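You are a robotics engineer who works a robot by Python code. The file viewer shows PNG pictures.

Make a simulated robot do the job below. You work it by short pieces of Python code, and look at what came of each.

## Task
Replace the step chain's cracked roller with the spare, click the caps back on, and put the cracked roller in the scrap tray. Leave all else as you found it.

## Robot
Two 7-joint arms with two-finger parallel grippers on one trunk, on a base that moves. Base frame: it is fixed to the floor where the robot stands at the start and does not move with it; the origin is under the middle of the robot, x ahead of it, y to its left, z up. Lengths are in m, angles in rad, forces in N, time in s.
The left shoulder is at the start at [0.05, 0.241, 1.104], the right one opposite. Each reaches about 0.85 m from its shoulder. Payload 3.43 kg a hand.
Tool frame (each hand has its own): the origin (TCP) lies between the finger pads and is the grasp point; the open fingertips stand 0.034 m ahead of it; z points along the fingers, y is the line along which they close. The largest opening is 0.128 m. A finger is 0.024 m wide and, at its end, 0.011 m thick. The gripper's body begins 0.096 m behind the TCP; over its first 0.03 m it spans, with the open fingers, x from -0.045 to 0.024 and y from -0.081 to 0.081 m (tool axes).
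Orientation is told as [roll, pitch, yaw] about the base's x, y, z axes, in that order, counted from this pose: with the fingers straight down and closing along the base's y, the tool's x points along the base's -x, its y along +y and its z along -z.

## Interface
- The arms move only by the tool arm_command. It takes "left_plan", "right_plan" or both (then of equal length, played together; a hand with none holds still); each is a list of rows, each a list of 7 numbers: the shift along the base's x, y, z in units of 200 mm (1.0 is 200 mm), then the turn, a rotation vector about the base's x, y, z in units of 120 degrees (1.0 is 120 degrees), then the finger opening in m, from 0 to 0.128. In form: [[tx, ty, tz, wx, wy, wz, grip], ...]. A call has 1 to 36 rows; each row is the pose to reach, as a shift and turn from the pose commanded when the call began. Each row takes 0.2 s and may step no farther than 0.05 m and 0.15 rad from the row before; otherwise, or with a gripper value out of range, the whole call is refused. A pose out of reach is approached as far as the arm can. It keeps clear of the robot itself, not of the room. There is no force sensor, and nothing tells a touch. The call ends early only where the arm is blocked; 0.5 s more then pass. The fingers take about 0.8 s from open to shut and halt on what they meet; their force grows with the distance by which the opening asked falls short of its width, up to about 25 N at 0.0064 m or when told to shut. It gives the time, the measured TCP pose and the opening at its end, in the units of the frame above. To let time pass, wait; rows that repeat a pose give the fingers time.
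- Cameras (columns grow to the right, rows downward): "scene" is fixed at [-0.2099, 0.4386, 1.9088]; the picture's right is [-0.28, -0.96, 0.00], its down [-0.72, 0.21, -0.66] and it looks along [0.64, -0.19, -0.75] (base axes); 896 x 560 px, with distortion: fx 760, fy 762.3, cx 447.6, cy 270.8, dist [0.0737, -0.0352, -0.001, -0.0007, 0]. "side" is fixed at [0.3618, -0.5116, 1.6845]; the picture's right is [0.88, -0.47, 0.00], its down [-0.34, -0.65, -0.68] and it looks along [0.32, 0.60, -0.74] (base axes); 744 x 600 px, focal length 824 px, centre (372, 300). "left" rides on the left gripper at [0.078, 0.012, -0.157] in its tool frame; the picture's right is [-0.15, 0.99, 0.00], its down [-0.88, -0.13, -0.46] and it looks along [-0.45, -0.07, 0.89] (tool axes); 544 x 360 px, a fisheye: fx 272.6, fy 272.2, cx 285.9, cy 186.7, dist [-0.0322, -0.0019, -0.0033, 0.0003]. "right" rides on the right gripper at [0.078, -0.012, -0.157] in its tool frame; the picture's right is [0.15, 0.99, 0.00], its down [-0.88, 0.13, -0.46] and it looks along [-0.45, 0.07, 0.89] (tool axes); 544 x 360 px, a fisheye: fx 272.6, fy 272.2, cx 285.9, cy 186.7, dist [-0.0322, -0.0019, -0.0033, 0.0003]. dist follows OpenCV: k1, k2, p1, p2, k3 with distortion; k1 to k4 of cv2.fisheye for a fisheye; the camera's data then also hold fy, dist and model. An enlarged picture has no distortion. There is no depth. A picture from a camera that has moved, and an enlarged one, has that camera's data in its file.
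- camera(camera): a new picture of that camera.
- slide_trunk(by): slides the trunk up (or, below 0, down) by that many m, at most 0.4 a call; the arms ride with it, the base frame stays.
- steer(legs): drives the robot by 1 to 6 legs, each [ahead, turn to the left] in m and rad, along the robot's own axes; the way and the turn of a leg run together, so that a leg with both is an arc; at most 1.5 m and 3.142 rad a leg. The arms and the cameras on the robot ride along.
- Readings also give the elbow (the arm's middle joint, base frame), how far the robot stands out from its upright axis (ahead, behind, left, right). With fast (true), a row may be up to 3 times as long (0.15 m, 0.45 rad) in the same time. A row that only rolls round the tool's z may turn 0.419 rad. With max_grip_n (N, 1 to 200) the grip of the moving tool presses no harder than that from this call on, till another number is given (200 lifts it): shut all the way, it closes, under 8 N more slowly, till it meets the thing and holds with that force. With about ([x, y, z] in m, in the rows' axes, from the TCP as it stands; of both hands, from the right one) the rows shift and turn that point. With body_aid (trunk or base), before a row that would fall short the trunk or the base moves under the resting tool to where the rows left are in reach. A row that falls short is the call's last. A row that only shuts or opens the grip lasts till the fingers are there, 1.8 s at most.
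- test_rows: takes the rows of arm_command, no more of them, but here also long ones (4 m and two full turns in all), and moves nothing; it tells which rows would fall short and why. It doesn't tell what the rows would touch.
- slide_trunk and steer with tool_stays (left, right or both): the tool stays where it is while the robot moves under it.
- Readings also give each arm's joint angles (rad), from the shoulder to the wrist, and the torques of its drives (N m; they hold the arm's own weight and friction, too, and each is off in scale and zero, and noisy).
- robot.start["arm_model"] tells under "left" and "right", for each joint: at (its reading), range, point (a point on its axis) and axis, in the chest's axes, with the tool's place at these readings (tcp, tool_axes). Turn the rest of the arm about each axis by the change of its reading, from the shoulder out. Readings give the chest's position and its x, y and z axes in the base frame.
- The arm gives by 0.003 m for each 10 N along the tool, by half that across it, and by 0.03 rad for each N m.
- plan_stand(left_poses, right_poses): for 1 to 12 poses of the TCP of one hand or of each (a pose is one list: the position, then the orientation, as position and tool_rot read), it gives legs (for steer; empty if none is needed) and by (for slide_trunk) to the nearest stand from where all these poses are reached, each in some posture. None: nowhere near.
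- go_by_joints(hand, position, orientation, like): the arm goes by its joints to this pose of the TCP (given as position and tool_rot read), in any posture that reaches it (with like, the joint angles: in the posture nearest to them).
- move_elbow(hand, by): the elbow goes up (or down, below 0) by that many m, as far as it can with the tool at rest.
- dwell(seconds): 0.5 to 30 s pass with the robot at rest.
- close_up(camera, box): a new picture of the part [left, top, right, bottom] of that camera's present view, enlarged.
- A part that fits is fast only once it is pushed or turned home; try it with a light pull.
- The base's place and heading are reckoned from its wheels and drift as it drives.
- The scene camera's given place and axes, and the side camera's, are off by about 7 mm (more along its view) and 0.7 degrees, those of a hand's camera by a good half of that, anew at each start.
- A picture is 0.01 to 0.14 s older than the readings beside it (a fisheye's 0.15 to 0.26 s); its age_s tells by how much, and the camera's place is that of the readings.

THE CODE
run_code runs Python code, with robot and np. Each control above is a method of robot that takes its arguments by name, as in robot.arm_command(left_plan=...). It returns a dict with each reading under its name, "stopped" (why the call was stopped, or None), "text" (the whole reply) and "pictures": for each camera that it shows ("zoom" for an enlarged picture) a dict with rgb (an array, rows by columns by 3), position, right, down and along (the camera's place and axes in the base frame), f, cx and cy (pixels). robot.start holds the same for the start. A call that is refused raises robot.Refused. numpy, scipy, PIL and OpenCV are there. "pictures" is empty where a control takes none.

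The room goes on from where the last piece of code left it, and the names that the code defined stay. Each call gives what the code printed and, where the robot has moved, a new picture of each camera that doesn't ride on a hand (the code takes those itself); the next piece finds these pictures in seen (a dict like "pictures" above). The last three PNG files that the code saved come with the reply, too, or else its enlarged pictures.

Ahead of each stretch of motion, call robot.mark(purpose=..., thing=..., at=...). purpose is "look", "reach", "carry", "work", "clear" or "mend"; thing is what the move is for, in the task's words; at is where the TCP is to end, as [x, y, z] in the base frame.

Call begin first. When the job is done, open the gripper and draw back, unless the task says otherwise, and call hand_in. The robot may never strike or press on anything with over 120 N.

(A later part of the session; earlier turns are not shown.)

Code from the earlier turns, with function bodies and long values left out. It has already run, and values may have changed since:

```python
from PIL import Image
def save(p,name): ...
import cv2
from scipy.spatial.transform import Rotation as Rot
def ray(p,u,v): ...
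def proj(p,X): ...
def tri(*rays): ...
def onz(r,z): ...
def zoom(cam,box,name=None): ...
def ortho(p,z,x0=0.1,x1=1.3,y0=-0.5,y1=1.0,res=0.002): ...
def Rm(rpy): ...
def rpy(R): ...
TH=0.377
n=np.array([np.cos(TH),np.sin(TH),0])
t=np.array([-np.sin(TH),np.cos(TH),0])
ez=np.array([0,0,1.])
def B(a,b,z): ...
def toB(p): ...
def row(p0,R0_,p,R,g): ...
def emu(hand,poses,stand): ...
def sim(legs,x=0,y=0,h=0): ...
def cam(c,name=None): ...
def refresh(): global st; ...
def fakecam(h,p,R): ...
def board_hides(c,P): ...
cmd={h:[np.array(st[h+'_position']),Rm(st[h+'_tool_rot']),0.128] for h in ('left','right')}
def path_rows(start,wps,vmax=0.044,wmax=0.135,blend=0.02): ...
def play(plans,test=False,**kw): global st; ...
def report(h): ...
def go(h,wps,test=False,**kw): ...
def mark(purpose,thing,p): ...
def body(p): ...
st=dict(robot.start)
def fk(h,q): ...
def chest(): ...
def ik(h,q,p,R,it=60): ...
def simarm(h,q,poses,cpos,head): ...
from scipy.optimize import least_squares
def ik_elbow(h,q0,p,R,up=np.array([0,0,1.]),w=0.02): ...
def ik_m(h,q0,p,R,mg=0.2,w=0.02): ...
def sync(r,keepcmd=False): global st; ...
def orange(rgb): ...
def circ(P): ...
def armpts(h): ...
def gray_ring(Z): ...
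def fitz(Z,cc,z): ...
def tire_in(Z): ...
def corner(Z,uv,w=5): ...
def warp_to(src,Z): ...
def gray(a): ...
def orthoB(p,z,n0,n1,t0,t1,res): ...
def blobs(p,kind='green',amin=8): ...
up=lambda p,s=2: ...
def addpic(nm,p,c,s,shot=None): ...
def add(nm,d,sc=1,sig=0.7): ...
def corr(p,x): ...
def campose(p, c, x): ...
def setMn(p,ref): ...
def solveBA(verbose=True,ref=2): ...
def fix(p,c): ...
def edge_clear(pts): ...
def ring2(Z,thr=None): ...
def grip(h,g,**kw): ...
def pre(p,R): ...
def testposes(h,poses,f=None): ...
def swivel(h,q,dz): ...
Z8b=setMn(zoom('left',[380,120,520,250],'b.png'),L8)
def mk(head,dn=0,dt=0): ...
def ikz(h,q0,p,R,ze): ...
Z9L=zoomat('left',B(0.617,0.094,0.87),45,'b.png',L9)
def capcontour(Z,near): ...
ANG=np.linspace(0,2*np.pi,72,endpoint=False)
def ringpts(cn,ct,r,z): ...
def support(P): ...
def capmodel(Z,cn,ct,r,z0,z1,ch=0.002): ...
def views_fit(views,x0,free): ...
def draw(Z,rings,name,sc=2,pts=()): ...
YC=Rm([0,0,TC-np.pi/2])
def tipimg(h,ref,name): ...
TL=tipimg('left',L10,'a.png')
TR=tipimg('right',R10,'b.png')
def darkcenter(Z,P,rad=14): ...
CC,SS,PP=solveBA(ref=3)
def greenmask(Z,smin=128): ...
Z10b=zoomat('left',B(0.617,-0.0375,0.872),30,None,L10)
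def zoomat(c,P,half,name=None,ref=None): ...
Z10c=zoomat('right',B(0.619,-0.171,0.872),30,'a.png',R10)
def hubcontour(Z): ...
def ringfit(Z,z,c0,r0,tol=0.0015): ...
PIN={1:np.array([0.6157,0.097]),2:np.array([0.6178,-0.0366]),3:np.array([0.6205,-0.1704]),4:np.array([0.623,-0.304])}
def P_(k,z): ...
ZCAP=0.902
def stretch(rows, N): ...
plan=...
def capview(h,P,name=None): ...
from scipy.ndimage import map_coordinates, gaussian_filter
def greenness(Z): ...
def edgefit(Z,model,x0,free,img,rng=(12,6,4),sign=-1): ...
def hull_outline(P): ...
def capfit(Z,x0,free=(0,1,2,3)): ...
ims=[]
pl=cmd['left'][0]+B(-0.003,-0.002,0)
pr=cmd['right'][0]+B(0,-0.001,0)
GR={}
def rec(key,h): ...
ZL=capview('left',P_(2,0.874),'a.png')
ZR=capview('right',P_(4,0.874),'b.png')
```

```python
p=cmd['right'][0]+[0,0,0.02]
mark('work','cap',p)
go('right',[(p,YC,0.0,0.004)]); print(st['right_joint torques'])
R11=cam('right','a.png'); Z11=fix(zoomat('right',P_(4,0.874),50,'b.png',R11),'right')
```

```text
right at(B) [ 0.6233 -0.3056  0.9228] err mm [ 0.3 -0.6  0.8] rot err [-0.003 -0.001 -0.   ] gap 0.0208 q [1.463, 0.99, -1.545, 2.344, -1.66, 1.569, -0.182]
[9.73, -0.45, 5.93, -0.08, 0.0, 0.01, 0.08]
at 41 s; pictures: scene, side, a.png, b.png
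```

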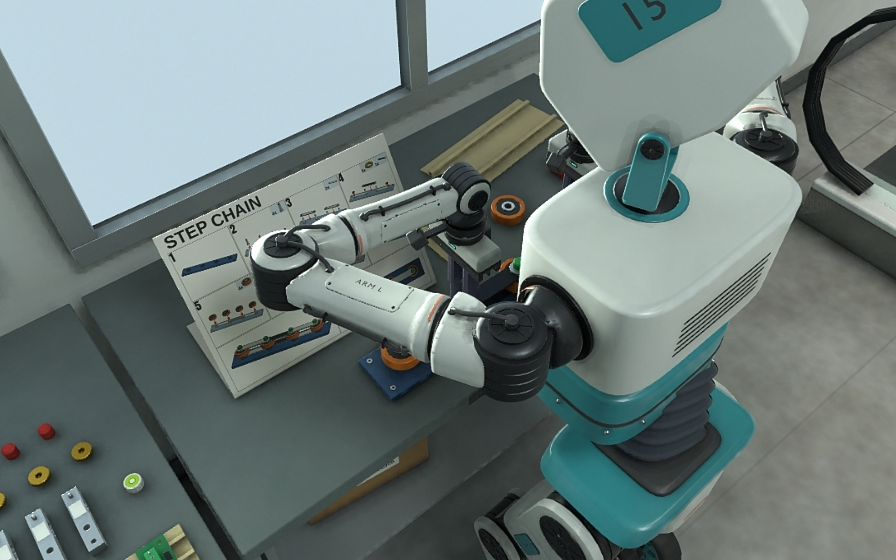

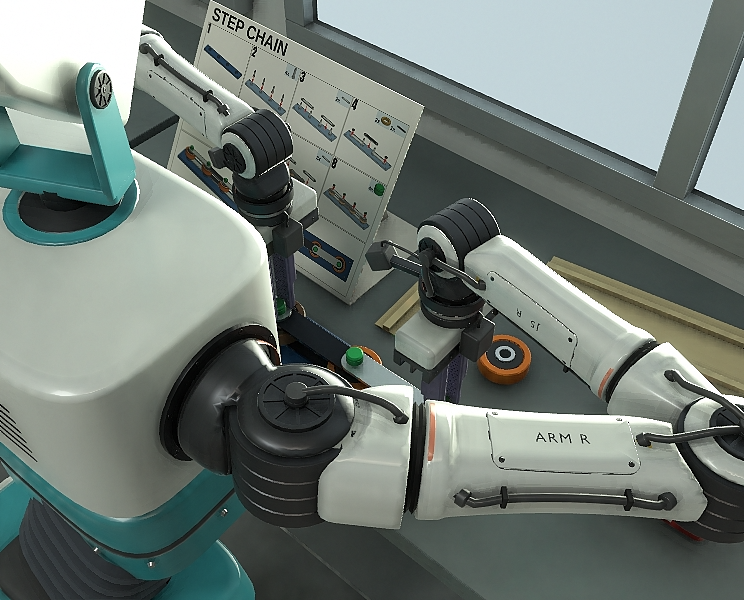

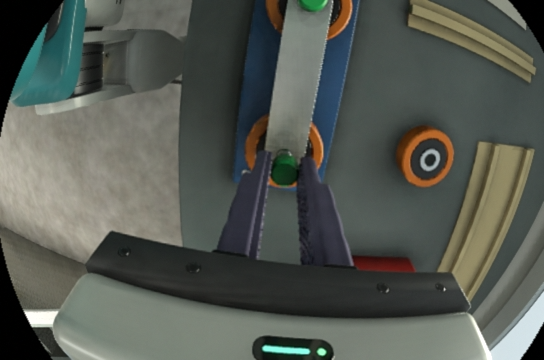

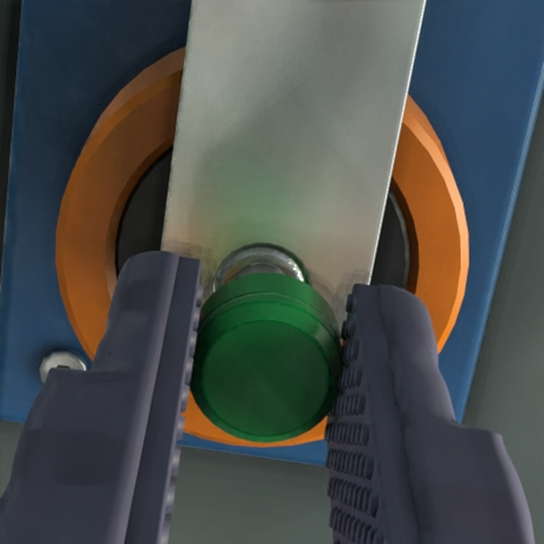

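```python
dz=st['right_position'][2]-GR['cap4']['meas'][2]; pb=toB(st['right_position'])
x,e=capfit(Z11,[pb[0],pb[1],0.0109,0.867+dz,0.881+dz],(0,1)); print('cap4 in hand mm',(x[:2]-pb[:2])*1000,e)
CP={4:np.array([0.735,-0.385]),3:np.array([0.735,-0.205]),2:np.array([0.615,0.245]),1:np.array([0.615,0.20])}
ZP=ZCAP-0.0655
def C_(k,z): return B(CP[k][0],CP[k][1],z)
L_=path_rows(cmd['left'],[(cmd['left'][0]+[0,0,0.016],YC,0,0.005)])
L_+=path_rows(L_[-1],[(cmd['left'][0]+[0,0,0.04],YC,0,0.025),(B(0.615,0.17,0.942),YC,0),(C_(2,0.90),YC,0),(C_(2,0.855),YC,0,0.03),(C_(2,ZP),YC,0,0.01)])
R_=path_rows(cmd['right'],[(cmd['right'][0]+[0,0,0.012],YC,0,0.012),(B(0.70,-0.36,0.93),YC,0,0.02),(C_(4,0.89),YC,0,0.02),(C_(4,0.855),YC,0,0.02),(C_(4,ZP),YC,0,0.008)])
print(len(L_),len(R_),play({'left':L_,'right':R_},test=True))
mark('carry','caps',C_(2,ZP)); play({'left':L_,'right':R_})
print(st['left_joint torques'],st['right_joint torques'])
ZL=capview('left',C_(2,0.808),'a.png'); ZR=capview('right',C_(4,0.808),'b.png')
```

```text
cap4 in hand mm [-0.2341  1.0761] 0.6409957732422954
18 14 every row is in reach
left at(B) [0.6145 0.245  0.8359] err mm [-0.5 -0.  -0.6] rot err [ 0.    -0.001 -0.003] gap 0.0211 q [1.358, 1.368, -1.744, 2.133, 1.323, -1.276, -0.803]
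right at(B) [ 0.7345 -0.3851  0.8374] err mm [-0.5 -0.1  0.9] rot err [-0.003 -0.001 -0.   ] gap 0.0208 q [1.304, 1.028, -1.595, 1.864, -1.782, 1.372, -0.675]
[6.26, 0.79, 4.94, -0.15, 0.01, -0.06, 0.1] [11.23, 1.21, 6.79, 0.91, -0.06, -0.06, 0.07]
at 45 s; pictures: scene, side, a.png, b.png
```

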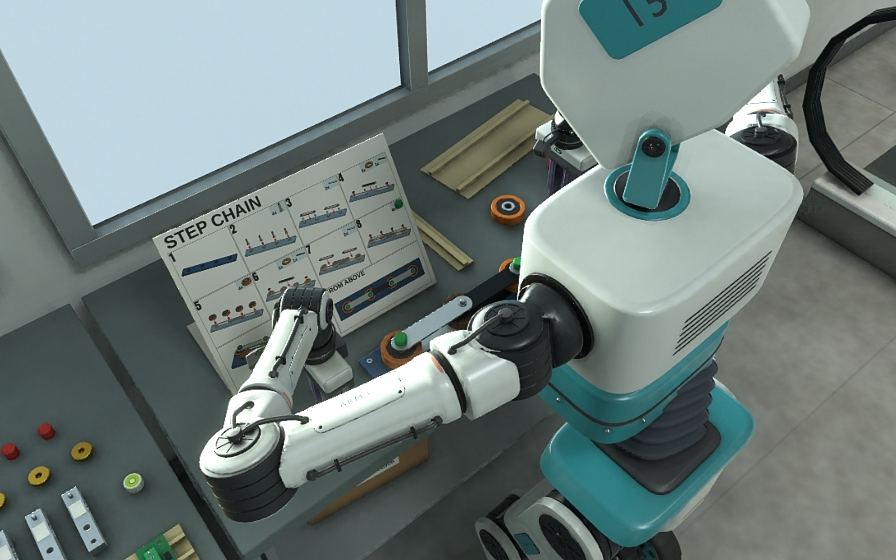

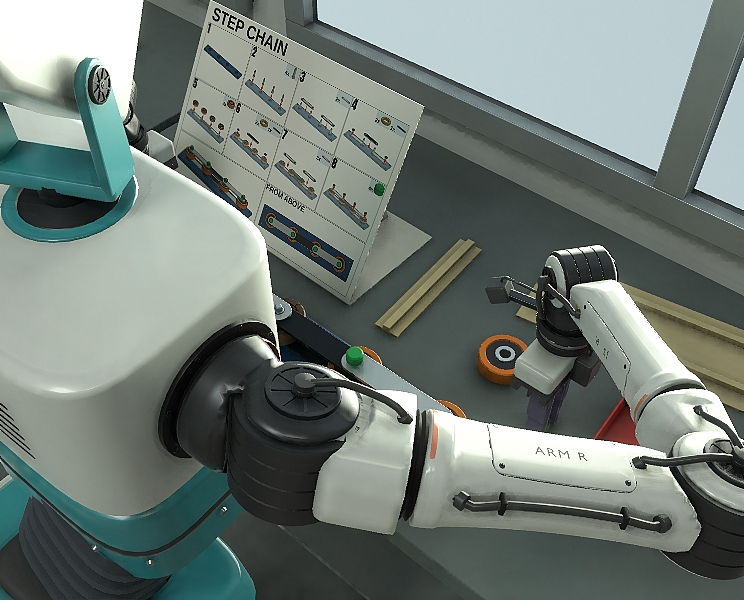

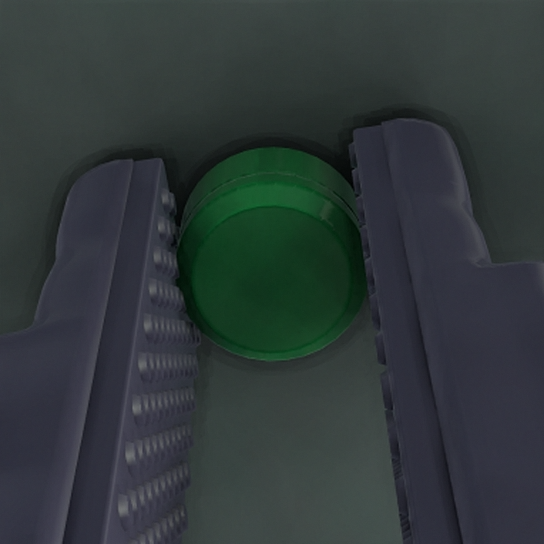

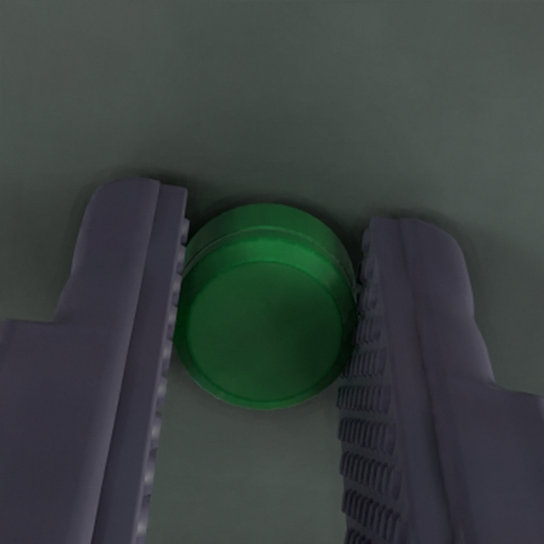

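```python
def inhand(h,Z,ztop):
    pb=toB(st[h+'_position']); x,e=capfit(Z,[pb[0],pb[1],0.0109,ztop-0.014,ztop],(0,1)); return x[:2],np.round((x[:2]-pb[:2])*1000,2),round(e,2)
print(inhand('left',ZL,st['left_position'][2]-0.0213),inhand('right',ZR,st['right_position'][2]-0.0213))
rec('park2','left'); rec('park4','right')
mark('clear','caps',cmd['right'][0])
play({h:[(cmd[h][0],YC,0.042)] for h in cmd})
ZL=capview('left',C_(2,0.808)); ZR=capview('right',C_(4,0.808)); GR['park2']['Z']=ZL; GR['park4']['Z']=ZR
print(inhand('left',ZL,st['left_position'][2]-0.0213),inhand('right',ZR,st['right_position'][2]-0.0213))
PIN[1]=np.array([0.615,0.096]); PIN[3]=np.array([0.6203,-0.1712])
L_=path_rows(cmd['left'],[(C_(2,0.87),YC,0.042,0.035),(B(0.615,0.20,0.92),YC,0.042),(P_(1,0.94)+0.025*t,YC,0.042),(P_(1,0.925),YC,0.042,0.025),(P_(1,ZCAP),YC,0.042,0.014)])
R_=path_rows(cmd['right'],[(C_(4,0.88),YC,0.042,0.04),(B(0.71,-0.34,0.935),YC,0.042),(P_(3,0.942)+B(0.01,-0.025,0),YC,0.042),(P_(3,0.925),YC,0.042,0.025),(P_(3,ZCAP),YC,0.042,0.014)])
print(len(L_),len(R_),play({'left':L_,'right':R_},test=True))
mark('reach','caps',P_(3,ZCAP)); play({'left':L_,'right':R_})
ZL=capview('left',P_(1,0.874),'a.png'); ZR=capview('right',P_(3,0.874),'b.png')
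print(inhand('left',ZL,0.881),inhand('right',ZR,0.881))
```

```text
(array([0.6141, 0.2452]), array([-0.4 ,  0.28]), 0.59) (array([ 0.7349, -0.385 ]), array([0.44, 0.16]), 0.5)
left at(B) [0.6146 0.2449 0.8358] err mm [-0.4 -0.1 -0.7] rot err [ 0.003  0.001 -0.001] gap 0.0418 q [1.358, 1.368, -1.744, 2.133, 1.323, -1.276, -0.803]
right at(B) [ 0.7347 -0.3853  0.8373] err mm [-0.3 -0.3  0.8] rot err [0.002 0.004 0.003] gap 0.0418 q [1.304, 1.026, -1.593, 1.857, -1.772, 1.372, -0.686]
(array([0.6156, 0.246 ]), array([0.97, 1.1 ]), 0.3) (array([ 0.7339, -0.384 ]), array([-0.86,  1.31]), 1.35)
9 11 every row is in reach
left at(B) [0.6156 0.0957 0.9009] err mm [ 0.6 -0.3 -1.1] rot err [ 0.003  0.001 -0.001] gap 0.0418 q [1.518, 0.958, -1.691, 2.279, 1.442, -1.468, -0.279]
right at(B) [ 0.6203 -0.1712  0.9022] err mm [-0.   0.   0.2] rot err [ 0.002 -0.001  0.001] gap 0.0418 q [1.442, 0.487, -1.606, 2.14, -1.717, 1.552, 0.12]
(array([0.6151, 0.0961]), array([-0.49,  0.42]), 0.31) (array([ 0.62  , -0.1702]), array([-0.23,  0.99]), 0.2)
at 48 s; pictures: scene, side, a.png, b.png
```

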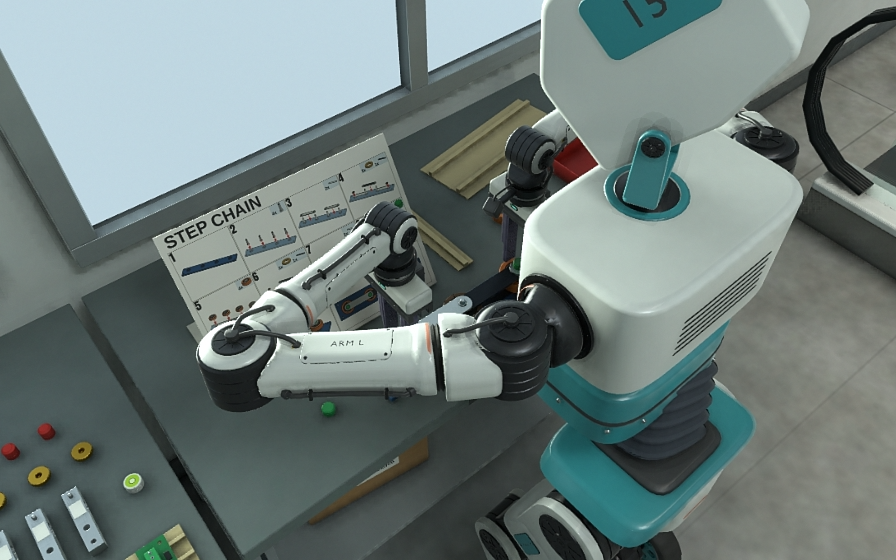

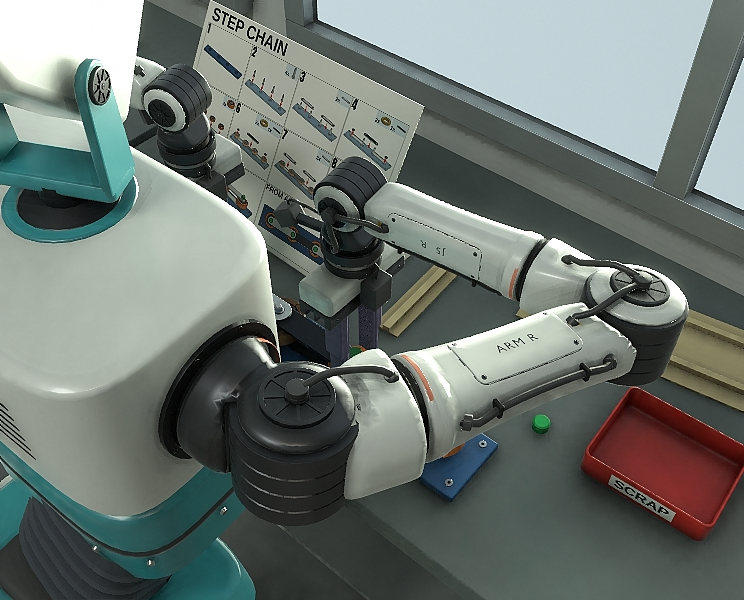

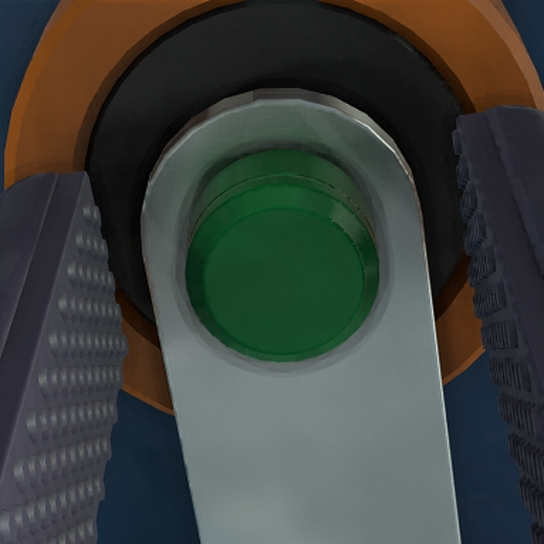

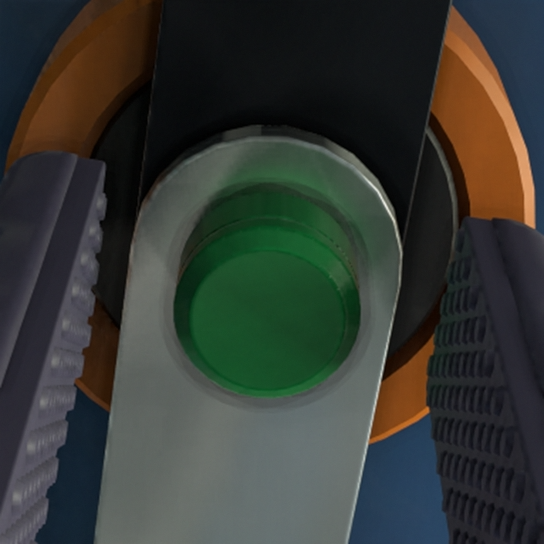

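```python
pl=cmd['left'][0]+B(0,0,0.0015); pr=cmd['right'][0]+B(-0.0005,0.0005,0)
mark('reach','caps',pr)
play({'left':[(pl,YC,0.042),(pl,YC,0.0)],'right':[(pr,YC,0.042),(pr,YC,0.0)]})
rec('cap1','left'); rec('cap3','right')
ZL=capview('left',P_(1,0.874)); ZR=capview('right',P_(3,0.874)); GR['cap1']['Z']=ZL; GR['cap3']['Z']=ZR
print(inhand('left',ZL,0.881),inhand('right',ZR,0.881),st['left_joint torques'],st['right_joint torques'])
if all(0.019<st[h+'_finger_gap']<0.023 for h in cmd):
    ZP=ZCAP-0.0668
    L_=path_rows(cmd['left'],[(pl+[0,0,0.016],YC,0,0.005)])
    L_+=path_rows(L_[-1],[(pl+[0,0,0.028],YC,0,0.015),(B(0.615,0.165,0.925),YC,0,0.03),(C_(1,0.89),YC,0,0.03),(C_(1,0.855),YC,0,0.025),(C_(1,ZP),YC,0,0.01)])
    R_=path_rows(cmd['right'],[(pr+[0,0,0.016],YC,0,0.005)])
    R_+=path_rows(R_[-1],[(pr+[0,0,0.028],YC,0,0.015),(B(0.70,-0.195,0.925),YC,0,0.03),(C_(3,0.89),YC,0,0.03),(C_(3,0.855),YC,0,0.025),(C_(3,ZP-0.0005),YC,0,0.01)])
    print(len(L_),len(R_),play({'left':L_,'right':R_},test=True))
    mark('carry','caps',C_(3,ZP)); play({'left':L_,'right':R_})
    ZL=capview('left',C_(1,0.808),'a.png'); ZR=capview('right',C_(3,0.808),'b.png')
    print(inhand('left',ZL,st['left_position'][2]-0.0213),inhand('right',ZR,st['right_position'][2]-0.0213),st['left_joint torques'],st['right_joint torques'])
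```

```text
left at(B) [0.6155 0.0963 0.9031] err mm [ 0.5  0.3 -0.4] rot err [ 0.003  0.001 -0.001] gap 0.0205 q [1.522, 0.96, -1.688, 2.281, 1.447, -1.471, -0.279]
right at(B) [ 0.6193 -0.1703  0.9021] err mm [-0.5  0.4  0.1] rot err [ 0.002 -0.001  0.001] gap 0.021 q [1.442, 0.485, -1.606, 2.142, -1.719, 1.55, 0.122]
(array([0.6151, 0.0957]), array([-0.39, -0.62]), 0.36) (array([ 0.6193, -0.172 ]), array([ 0.04, -1.69]), 0.33) [8.8, -1.05, 4.97, -0.72, 0.13, -0.12, 0.04] [11.34, -0.69, 6.04, 0.99, -0.13, -0.07, 0.11]
15 15 every row is in reach
left at(B) [0.6152 0.2006 0.8363] err mm [0.2 0.6 1.1] rot err [ 0.003  0.001 -0.001] gap 0.0205 q [1.415, 1.257, -1.803, 2.187, 1.306, -1.295, -0.635]
right at(B) [ 0.7344 -0.2037  0.836 ] err mm [-0.6  1.3  1.3] rot err [ 0.004 -0.001  0.001] gap 0.0208 q [1.363, 0.527, -1.658, 1.738, -1.782, 1.412, -0.302]
(array([0.6137, 0.2016]), array([-1.46,  0.93]), 0.44) (array([ 0.7354, -0.2042]), array([ 1.  , -0.59]), 0.46) [5.96, -0.15, 4.36, -0.11, 0.0, 0.13, 0.08] [13.24, 0.65, 6.83, 0.94, -0.08, -0.08, 0.15]
at 53 s; pictures: scene, side, a.png, b.png
```

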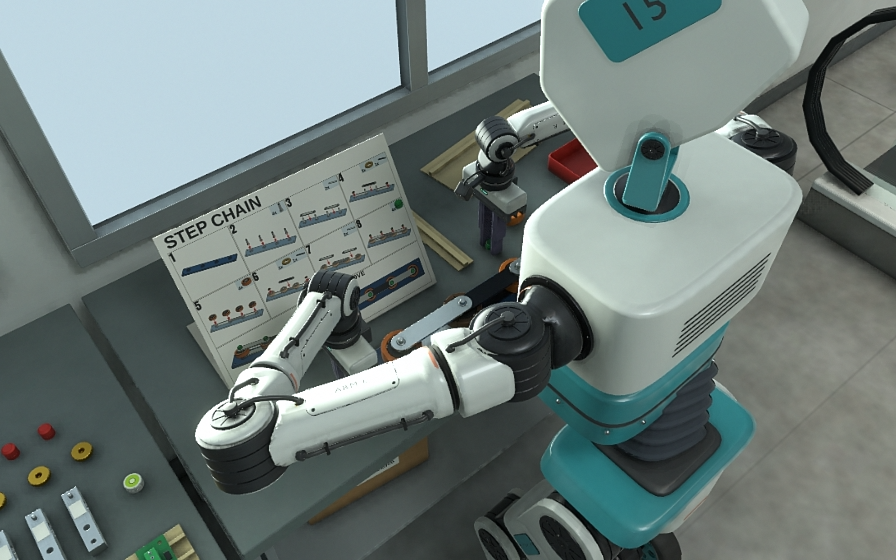

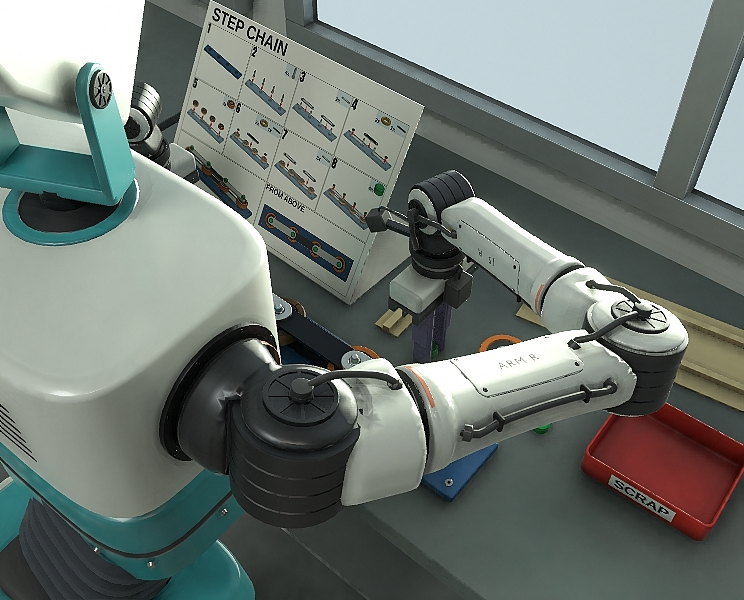

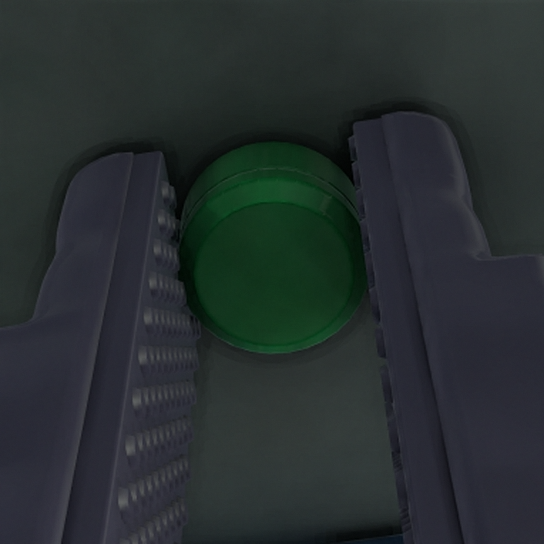

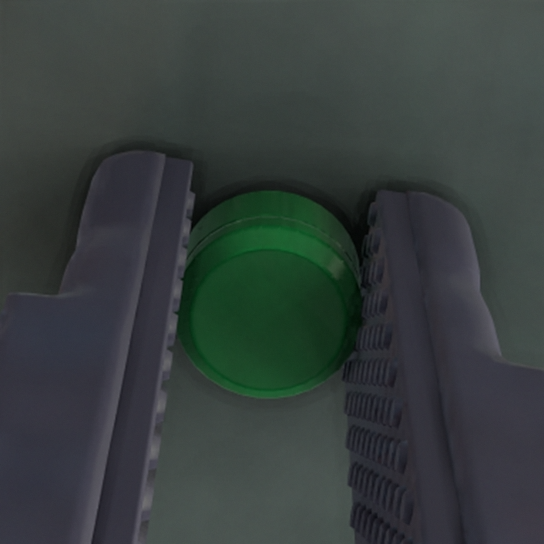

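```python
MOUNT={}
for h,s_ in (('left',-1),('right',1)):
    rt=np.array([0.1469*s_,0.9892,0]); al=np.array([-0.4506,0.067*s_,0.8902]); al-=rt*(rt@al)/(rt@rt); rt/=np.linalg.norm(rt); al/=np.linalg.norm(al)
    M=np.stack([rt,np.cross(al,rt),al],1); x=CC[h]
    MOUNT[h]=dict(pos=np.array([0.078,-0.012*s_,-0.157])+M@x[:3],M=Rot.from_rotvec(M@x[3:]).as_matrix()@M)
def rawzoom(h,box,ref,name=None):
    Z=zoom(h,box,name); Z['rel']=np.stack([ref['right'],ref['down'],ref['along']],1).T@np.stack([Z['right'],Z['down'],Z['along']],1); return Z
def place(Z,h,p=None,R=None):
    p=cmd[h][0] if p is None else p; R=cmd[h][1] if R is None else R
    rel=Z.get('rel',np.eye(3)); M=R@MOUNT[h]['M']@Rot.from_matrix(rel).as_matrix(); q=dict(Z)
    q.update(position=p+R@MOUNT[h]['pos'],right=M[:,0],down=M[:,1],along=M[:,2]); return q
for h,(Z,pt,Rt,g),pk in (('left',TL,[(-1,(213,532)),(1,(822,442))]),('right',TR,[(-1,(236,505)),(1,(833,598))])):
    Z['rel']=Z['Mn'].T@np.stack([Z['right'],Z['down'],Z['along']],1)
    q=place(Z,h,np.zeros(3),np.eye(3)); P=np.array([onz(ray(q,(u-.5)/2,(v-.5)/2),0.034) for s_,(u,v) in pk]); print(h,P,g)
    MOUNT[h]['pos']-=np.array([P[:,0].mean()-0.012,P[:,1].mean(),0])
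print(MOUNT)
def view(h,P,half=42,name=None):
    ref=cam(h); u=proj(place(ref,h),P); H,W_=ref['rgb'].shape[:2]
    return place(rawzoom(h,[max(0,u[0]-half),max(0,u[1]-half),min(W_,u[0]+half),min(H,u[1]+half)],ref,name),h)
def capoff(h,Z,ztop):
    pb=toB(cmd[h][0]); x,e=capfit(Z,[pb[0],pb[1],0.0109,ztop-0.014,ztop],(0,1)); return (x[:2]-pb[:2]),round(e,2)
for key,h in (('cap1','left'),('cap2','left'),('cap3','right'),('cap4','right')):
    Z=GR[key]['Z']; print(key,end=' ')
    Zr=dict(Z); Rr=Rot.from_rotvec(Z['Mn']@CC[h][3:]).as_matrix(); Zr['rel']=Z['Mn'].T@Rr.T@np.stack([Z['right'],Z['down'],Z['along']],1)
    q=place(Zr,h,GR[key]['cmd'],GR[key]['R']); pb=toB(GR[key]['cmd']); x,e=capfit(q,[pb[0],pb[1],0.0109,0.867,0.881],(0,1)); print('cmd',pb,'cap in cmd frame',x[:2],np.round((x[:2]-pb[:2])*1000,2)); GR[key]['xy']=x[:2]
for h in cmd:
    Z=view(h,cmd[h][0]-[0,0,0.028]); print(h,capoff(h,Z,cmd[h][0][2]-0.021))
```

```text
left [[ 0.0119 -0.0259  0.034 ]
 [ 0.0119  0.0262  0.034 ]] 0.0249
right [[ 0.0123 -0.0266  0.034 ]
 [ 0.0121  0.0257  0.034 ]] 0.0252
{'left': {'pos': array([ 0.078 ,  0.01  , -0.1566]), 'M': array([[-0.1515, -0.8755, -0.4588],
       [ 0.9884, -0.1366, -0.0657],
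       [-0.0051, -0.4635,  0.8861]])}, 'right': {'pos': array([ 0.0821, -0.0116, -0.1592]), 'M': array([[ 0.1564, -0.88  , -0.4484],
       [ 0.9877,  0.1408,  0.0681],
       [ 0.0032, -0.4536,  0.8912]])}}
cap1 cmd [0.615  0.096  0.9035] cap in cmd frame [0.6148 0.0955] [-0.17 -0.5 ]
cap2 cmd [ 0.6148 -0.0386  0.902 ] cap in cmd frame [ 0.6147 -0.0384] [-0.11  0.15]
cap3 cmd [ 0.6198 -0.1707  0.902 ] cap in cmd frame [ 0.6195 -0.1718] [-0.27 -1.1 ]
cap4 cmd [ 0.623 -0.305  0.902] cap in cmd frame [ 0.6228 -0.3041] [-0.21  0.88]
left (array([-0.    ,  0.0002]), 0.27)
right (array([-0.0001, -0.001 ]), 0.42)
at 53 s; pictures: 211_zoom.png, 213_zoom.png
```

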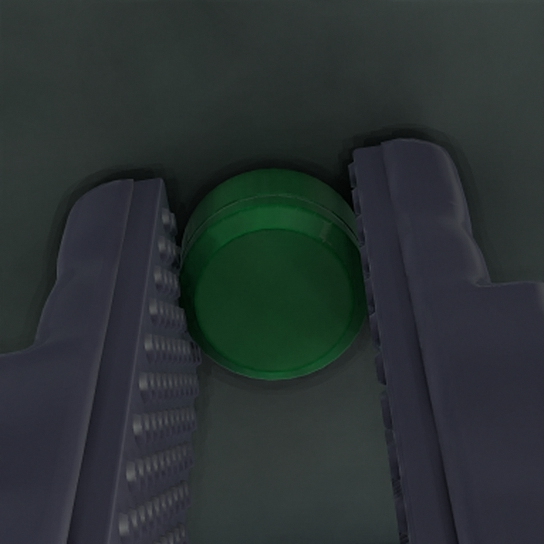

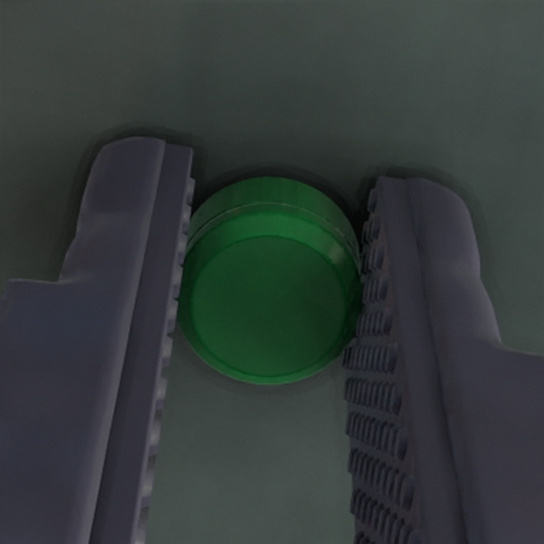

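```python
rec('park1','left'); rec('park3','right')
mark('clear','caps',cmd['right'][0])
play({h:[(cmd[h][0],YC,0.042)] for h in cmd})
for h,k in (('left',1),('right',3)):
    Z=view(h,cmd[h][0]-[0,0,0.028]); o=capoff(h,Z,cmd[h][0][2]-0.021); print(h,o); GR['park%d'%k]['off']=o[0]
PIN={1:np.array([0.615,0.0958]),2:np.array([0.6163,-0.0378]),3:np.array([0.6197,-0.1712]),4:np.array([0.6228,-0.3045])}
def M_(a,b,z): return (P_(a,z)+P_(b,z))/2
ZPL=0.8925
L_=path_rows(cmd['left'],[(C_(1,0.875),YC,0.042,0.035),(B(0.615,0.165,0.925),YC,0.05),(M_(1,2,0.93)+0.025*t,YC,0.054),(M_(1,2,0.915),YC,0.054,0.025),(M_(1,2,ZPL),YC,0.054,0.014)])
R_=path_rows(cmd['right'],[(C_(3,0.875),YC,0.042,0.035),(B(0.71,-0.212,0.925),YC,0.05,0.035),(M_(3,4,0.93)+0.02*n,YC,0.054,0.035),(M_(3,4,0.915),YC,0.054,0.02),(M_(3,4,ZPL),YC,0.054,0.014)])
print(len(L_),len(R_),play({'left':L_,'right':R_},test=True))
mark('reach','outer link plates',M_(3,4,ZPL)); play({'left':L_,'right':R_})
VL=view('left',M_(1,2,0.866)+0.012*t,105,'a.png'); VR=view('right',M_(3,4,0.866)+0.012*t,105,'b.png')
VR3=view('right',P_(4,0.868),30,'c.png')
```

```text
left at(B) [0.6148 0.2007 0.8338] err mm [-0.2  0.7 -1.4] rot err [ 0.003  0.001 -0.001] gap 0.0419 q [1.414, 1.257, -1.805, 2.187, 1.302, -1.292, -0.634]
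right at(B) [ 0.7343 -0.2038  0.836 ] err mm [-0.7  1.2  1.3] rot err [ 0.004 -0.001  0.001] gap 0.0421 q [1.363, 0.527, -1.658, 1.74, -1.782, 1.412, -0.3]
left (array([ 0.0001, -0.0004]), 0.41)
right (array([-0.0003, -0.    ]), 0.56)
9 9 every row is in reach
left at(B) [0.6162 0.0276 0.8925] err mm [ 0.6 -1.4  0. ] rot err [ 0.003 -0.001  0.001] gap 0.0536 q [1.508, 0.709, -1.714, 2.224, 1.419, -1.456, -0.079]
right at(B) [ 0.6202 -0.2372  0.8935] err mm [-1.   0.7  1. ] rot err [-0.002  0.004  0.002] gap 0.0535 q [1.412, 0.728, -1.616, 2.255, -1.756, 1.531, -0.003]
at 56 s; pictures: scene, side, a.png, b.png, c.png
```

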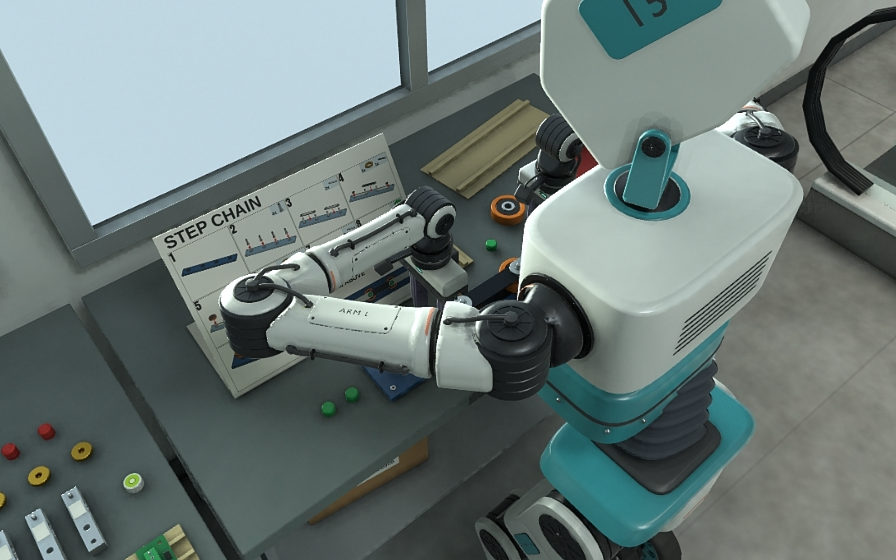

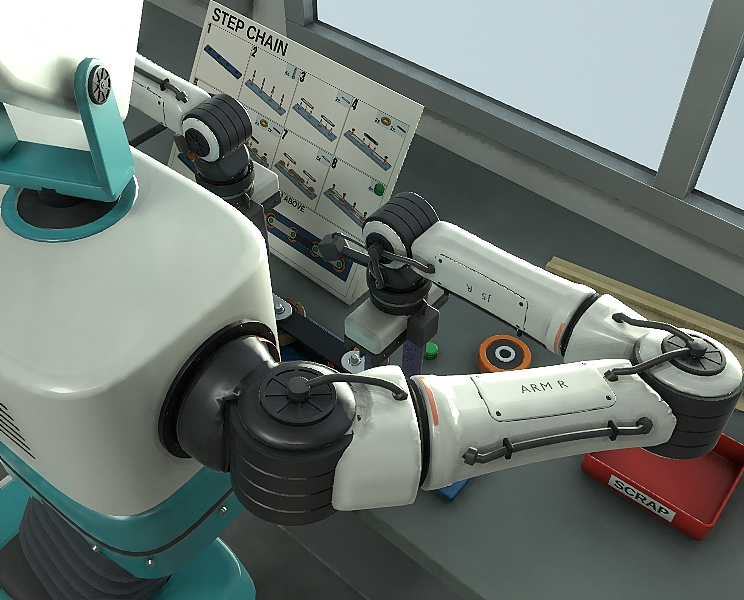

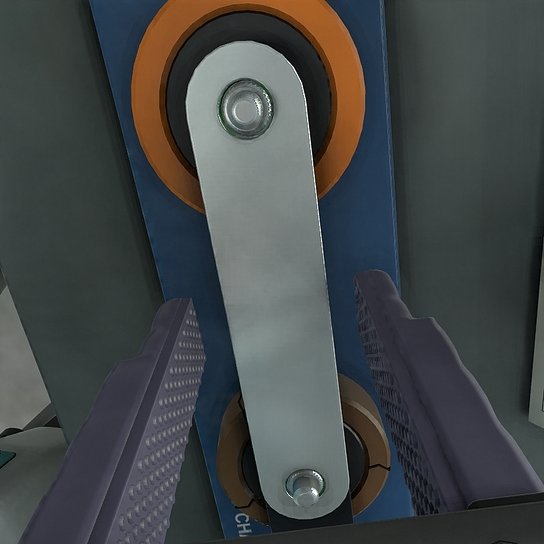

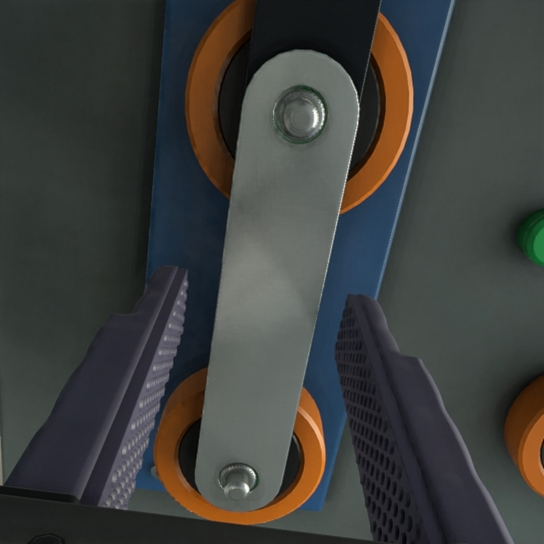

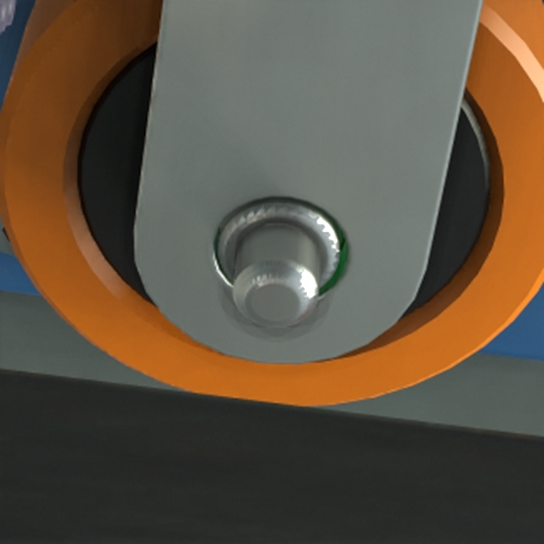

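```python
def stadium(cn,ct,yaw,hl,hw,z):
    u=np.array([-np.sin(yaw),np.cos(yaw)]); v=np.array([np.cos(yaw),np.sin(yaw)])
    a=np.linspace(0,np.pi,25); s=np.linspace(1,-1,22)[1:-1]
    Q=np.vstack([np.c_[hl+hw*np.sin(a),hw*np.cos(a)],np.c_[hl*s,-hw*np.ones(20)],np.c_[-hl-hw*np.sin(a),-hw*np.cos(a)],np.c_[-hl*s,hw*np.ones(20)]])
    P=np.array([cn,ct])+Q[:,:1]*u+Q[:,1:]*v
    return P[:,:1]*n+P[:,1:]*t+z*ez
def overlay(Z,Ps,name=None,sc=1):
    im=np.array(Image.fromarray(np.asarray(Z['rgb']).astype('uint8')).resize((Z['rgb'].shape[1]*sc,Z['rgb'].shape[0]*sc),Image.BICUBIC))
    for P in Ps:
        for u in np.atleast_2d(proj(Z,P)): cv2.circle(im,(int(round(u[0]*sc+(sc-1)/2)),int(round(u[1]*sc+(sc-1)/2))),1,(255,255,0),-1)
    if name: Image.fromarray(im).save(name)
    return im
def platefit(Z,x0,free=(0,1,2,3,4),sign=-1,rng=(8,4,3)):
    a=np.asarray(Z['rgb']).astype(float); img=gaussian_filter(a.min(2),0.8)
    return edgefit(Z,lambda x:proj(Z,stadium(*x)),x0,list(free),img,rng=rng,sign=sign)
ims=[]
for h,Z in (('left',VL),('right',VR)):
    pb=toB(cmd[h][0]); x,e=platefit(Z,[pb[0],pb[1],0.018,0.0668,0.016,0.867]); print(h,x,e,'off mm',(x[:2]-pb[:2])*1000)
    u=np.array([-np.sin(x[2]),np.cos(x[2])])
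    ims.append(overlay(Z,[stadium(*x)]+[ringpts(*(x[:2]+s*0.0668*u),0.008,0.867)[::3] for s in (1,-1)]))
Image.fromarray(np.hstack(ims)).save('a.png')
```

```text
left [0.6164 0.0295 0.014  0.0667 0.017  0.867 ] 0.18833690971239347 off mm [0.786  0.4984]
right [ 0.6216 -0.2374  0.0192  0.066   0.0169  0.867 ] 0.2007614208888142 off mm [0.3861 0.4265]
at 56 s; pictures: a.png
```

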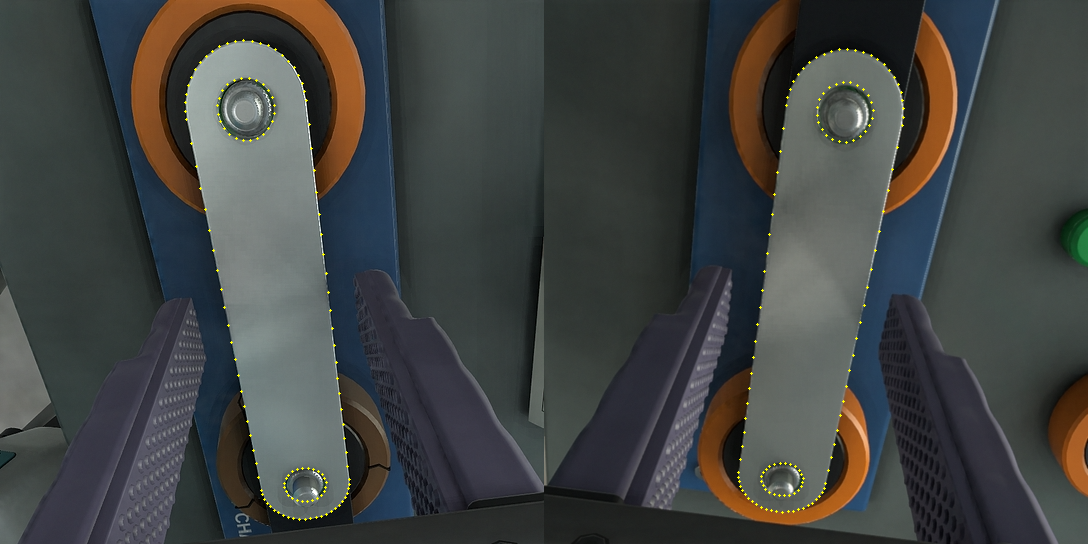

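```python
YL=Rm([0,0,TH+0.015-np.pi/2])
pl=cmd['left'][0]+B(0.0008,0.0005,0); pr=cmd['right'][0]+B(0.0004,0.0004,0)
mark('reach','outer link plates',pr)
play({'left':[(pl,YL,0.054),(pl,YL,0.0)],'right':[(pr,YC,0.054),(pr,YC,0.0)]})
rec('p12','left'); rec('p34','right')
for h,key in (('left','p12'),('right','p34')):
    pb=toB(cmd[h][0]); Z=view(h,B(pb[0],pb[1]+0.012,0.866),105,'a.png' if h=='left' else 'b.png'); GR[key]['Z']=Z
    x,e=platefit(Z,[pb[0],pb[1],0.018,0.0665,0.017,0.867],(0,1,2)); print(h,x,e,'off mm',(x[:2]-pb[:2])*1000,st[h+'_joint torques']); GR[key]['x']=x
Zq=fix(Z8b,'left'); a=onz(ray(Zq,52,167),0.802); b=onz(ray(Zq,458,187),0.802); u=(b-a)/np.linalg.norm(b-a); nn=np.cross(u,ez); print(toB(a),toB(b))
for uv in [(137,181),(173,181),(128,172),(372,191),(413,192),(362,182)]:
    o,d=ray(Zq,*uv); X=o+d*((a-o)@nn)/(d@nn); print(uv,round((X-a)@u,4),round(X[2],4))
```

```text
left at(B) [0.6162 0.029  0.8928] err mm [-0.3 -0.5  0.3] rot err [0.002 0.    0.005] gap 0.0336 q [1.508, 0.712, -1.714, 2.222, 1.419, -1.456, -0.084]
right at(B) [ 0.6204 -0.2373  0.8937] err mm [-1.2  0.2  1.2] rot err [-0.     0.004  0.002] gap 0.0337 q [1.412, 0.728, -1.616, 2.253, -1.756, 1.529, -0.003]
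left [0.6164 0.029  0.0104 0.0665 0.017  0.867 ] 0.2079551958434089 off mm [-0.0572 -0.5417] [10.01, -0.62, 5.19, -0.4, 0.08, -0.09, 0.05]
right [ 0.6213 -0.2375  0.0185  0.0665  0.017   0.867 ] 0.395381547551679 off mm [-0.3207 -0.0963] [10.6, -0.05, 5.67, 0.95, -0.09, -0.03, 0.09]
[ 0.8659 -0.2563  0.802 ] [ 1.0027 -0.2332  0.802 ]
(137, 181) 0.0227 0.8132
(173, 181) 0.0354 0.8113
(128, 172) 0.0248 0.8035
(372, 191) 0.1003 0.8116
(413, 192) 0.115 0.8105
(362, 182) 0.1058 0.8017
at 57 s; pictures: scene, side, a.png, b.png
```

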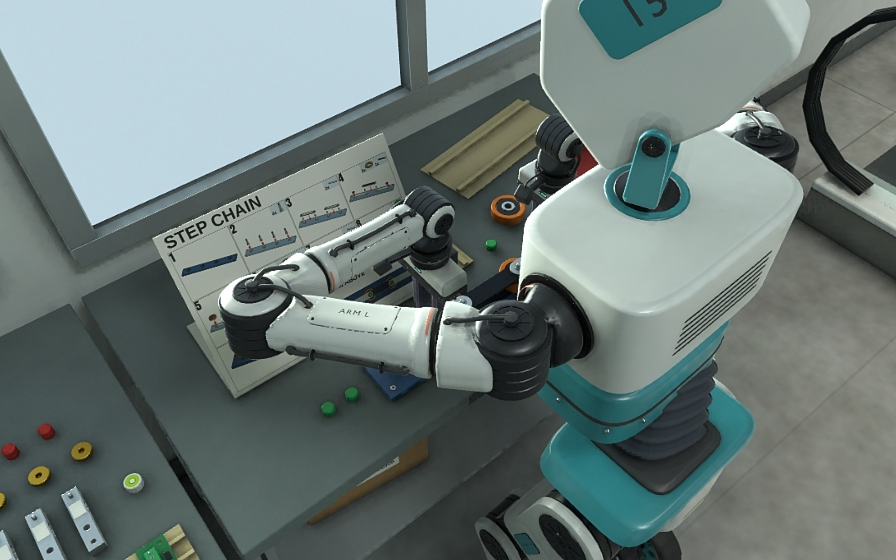

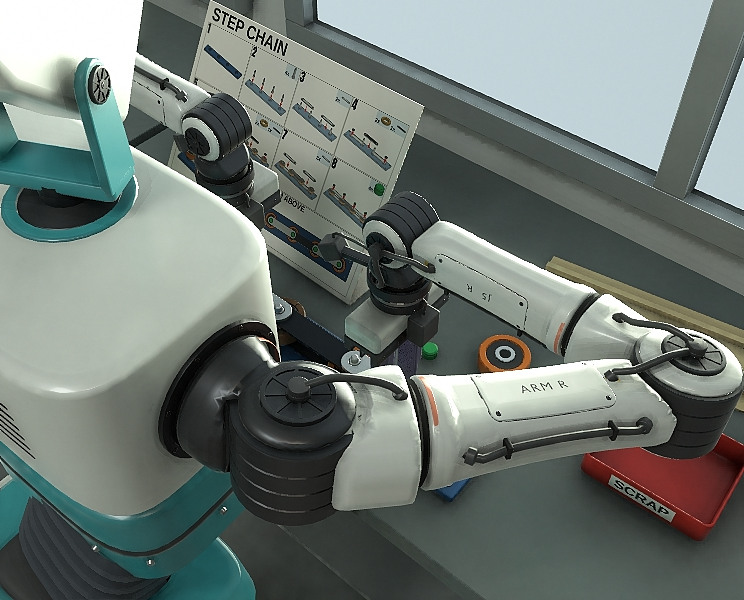

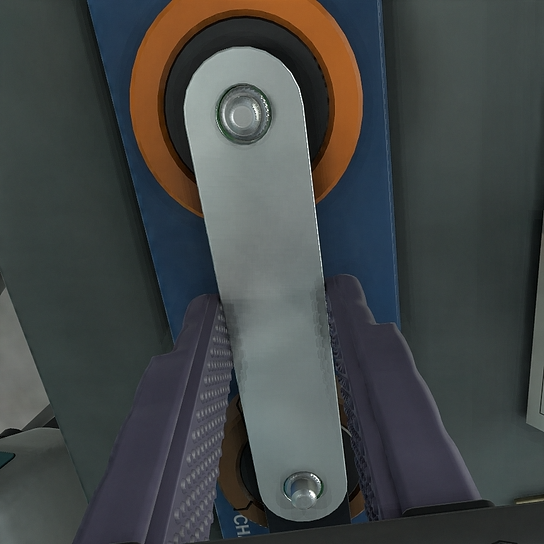

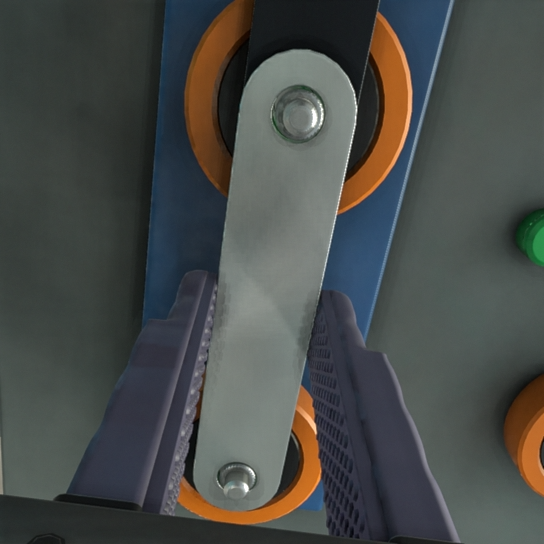

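```python
mark('work','outer link plates',pr+[0,0,0.028])
play({'left':path_rows(cmd['left'],[(pl+[0,0,0.028],YL,0,0.008)]),'right':path_rows(cmd['right'],[(pr+[0,0,0.028],YC,0,0.008)])})
for h,key in (('left','p12'),('right','p34')):
    pb=toB(cmd[h][0]); Z=view(h,B(pb[0],pb[1]+0.012,0.89),105,'a.png' if h=='left' else 'b.png'); GR[key]['Zup']=Z; GR[key]['cmdup']=cmd[h][0].copy()
    x,e=platefit(Z,[pb[0],pb[1],0.018,0.0665,0.017,0.895],(0,1,2,3,4)); print(h,x,e,'off mm',(x[:2]-pb[:2])*1000,st[h+'_joint torques'])
```

```text
left at(B) [0.6162 0.0304 0.9201] err mm [-0.3  0.9 -0.4] rot err [0.002 0.    0.005] gap 0.0336 q [1.557, 0.721, -1.663, 2.236, 1.499, -1.497, -0.087]
right at(B) [ 0.6205 -0.2375  0.92  ] err mm [-1.1 -0.1 -0.5] rot err [-0.002  0.004  0.002] gap 0.0337 q [1.461, 0.73, -1.564, 2.269, -1.674, 1.573, 0.002]
left [0.6164 0.0289 0.01   0.0666 0.017  0.895 ] 0.18634050585615394 off mm [-0.0649 -0.6034] [11.16, -1.25, 5.85, -0.45, 0.21, -0.2, 0.1]
right [ 0.6214 -0.2369  0.0187  0.0659  0.0169  0.895 ] 0.1515591850657468 off mm [-0.2831  0.5585] [11.18, -0.6, 6.51, 0.66, -0.01, 0.01, 0.08]
at 58 s; pictures: scene, side, a.png, b.png
```

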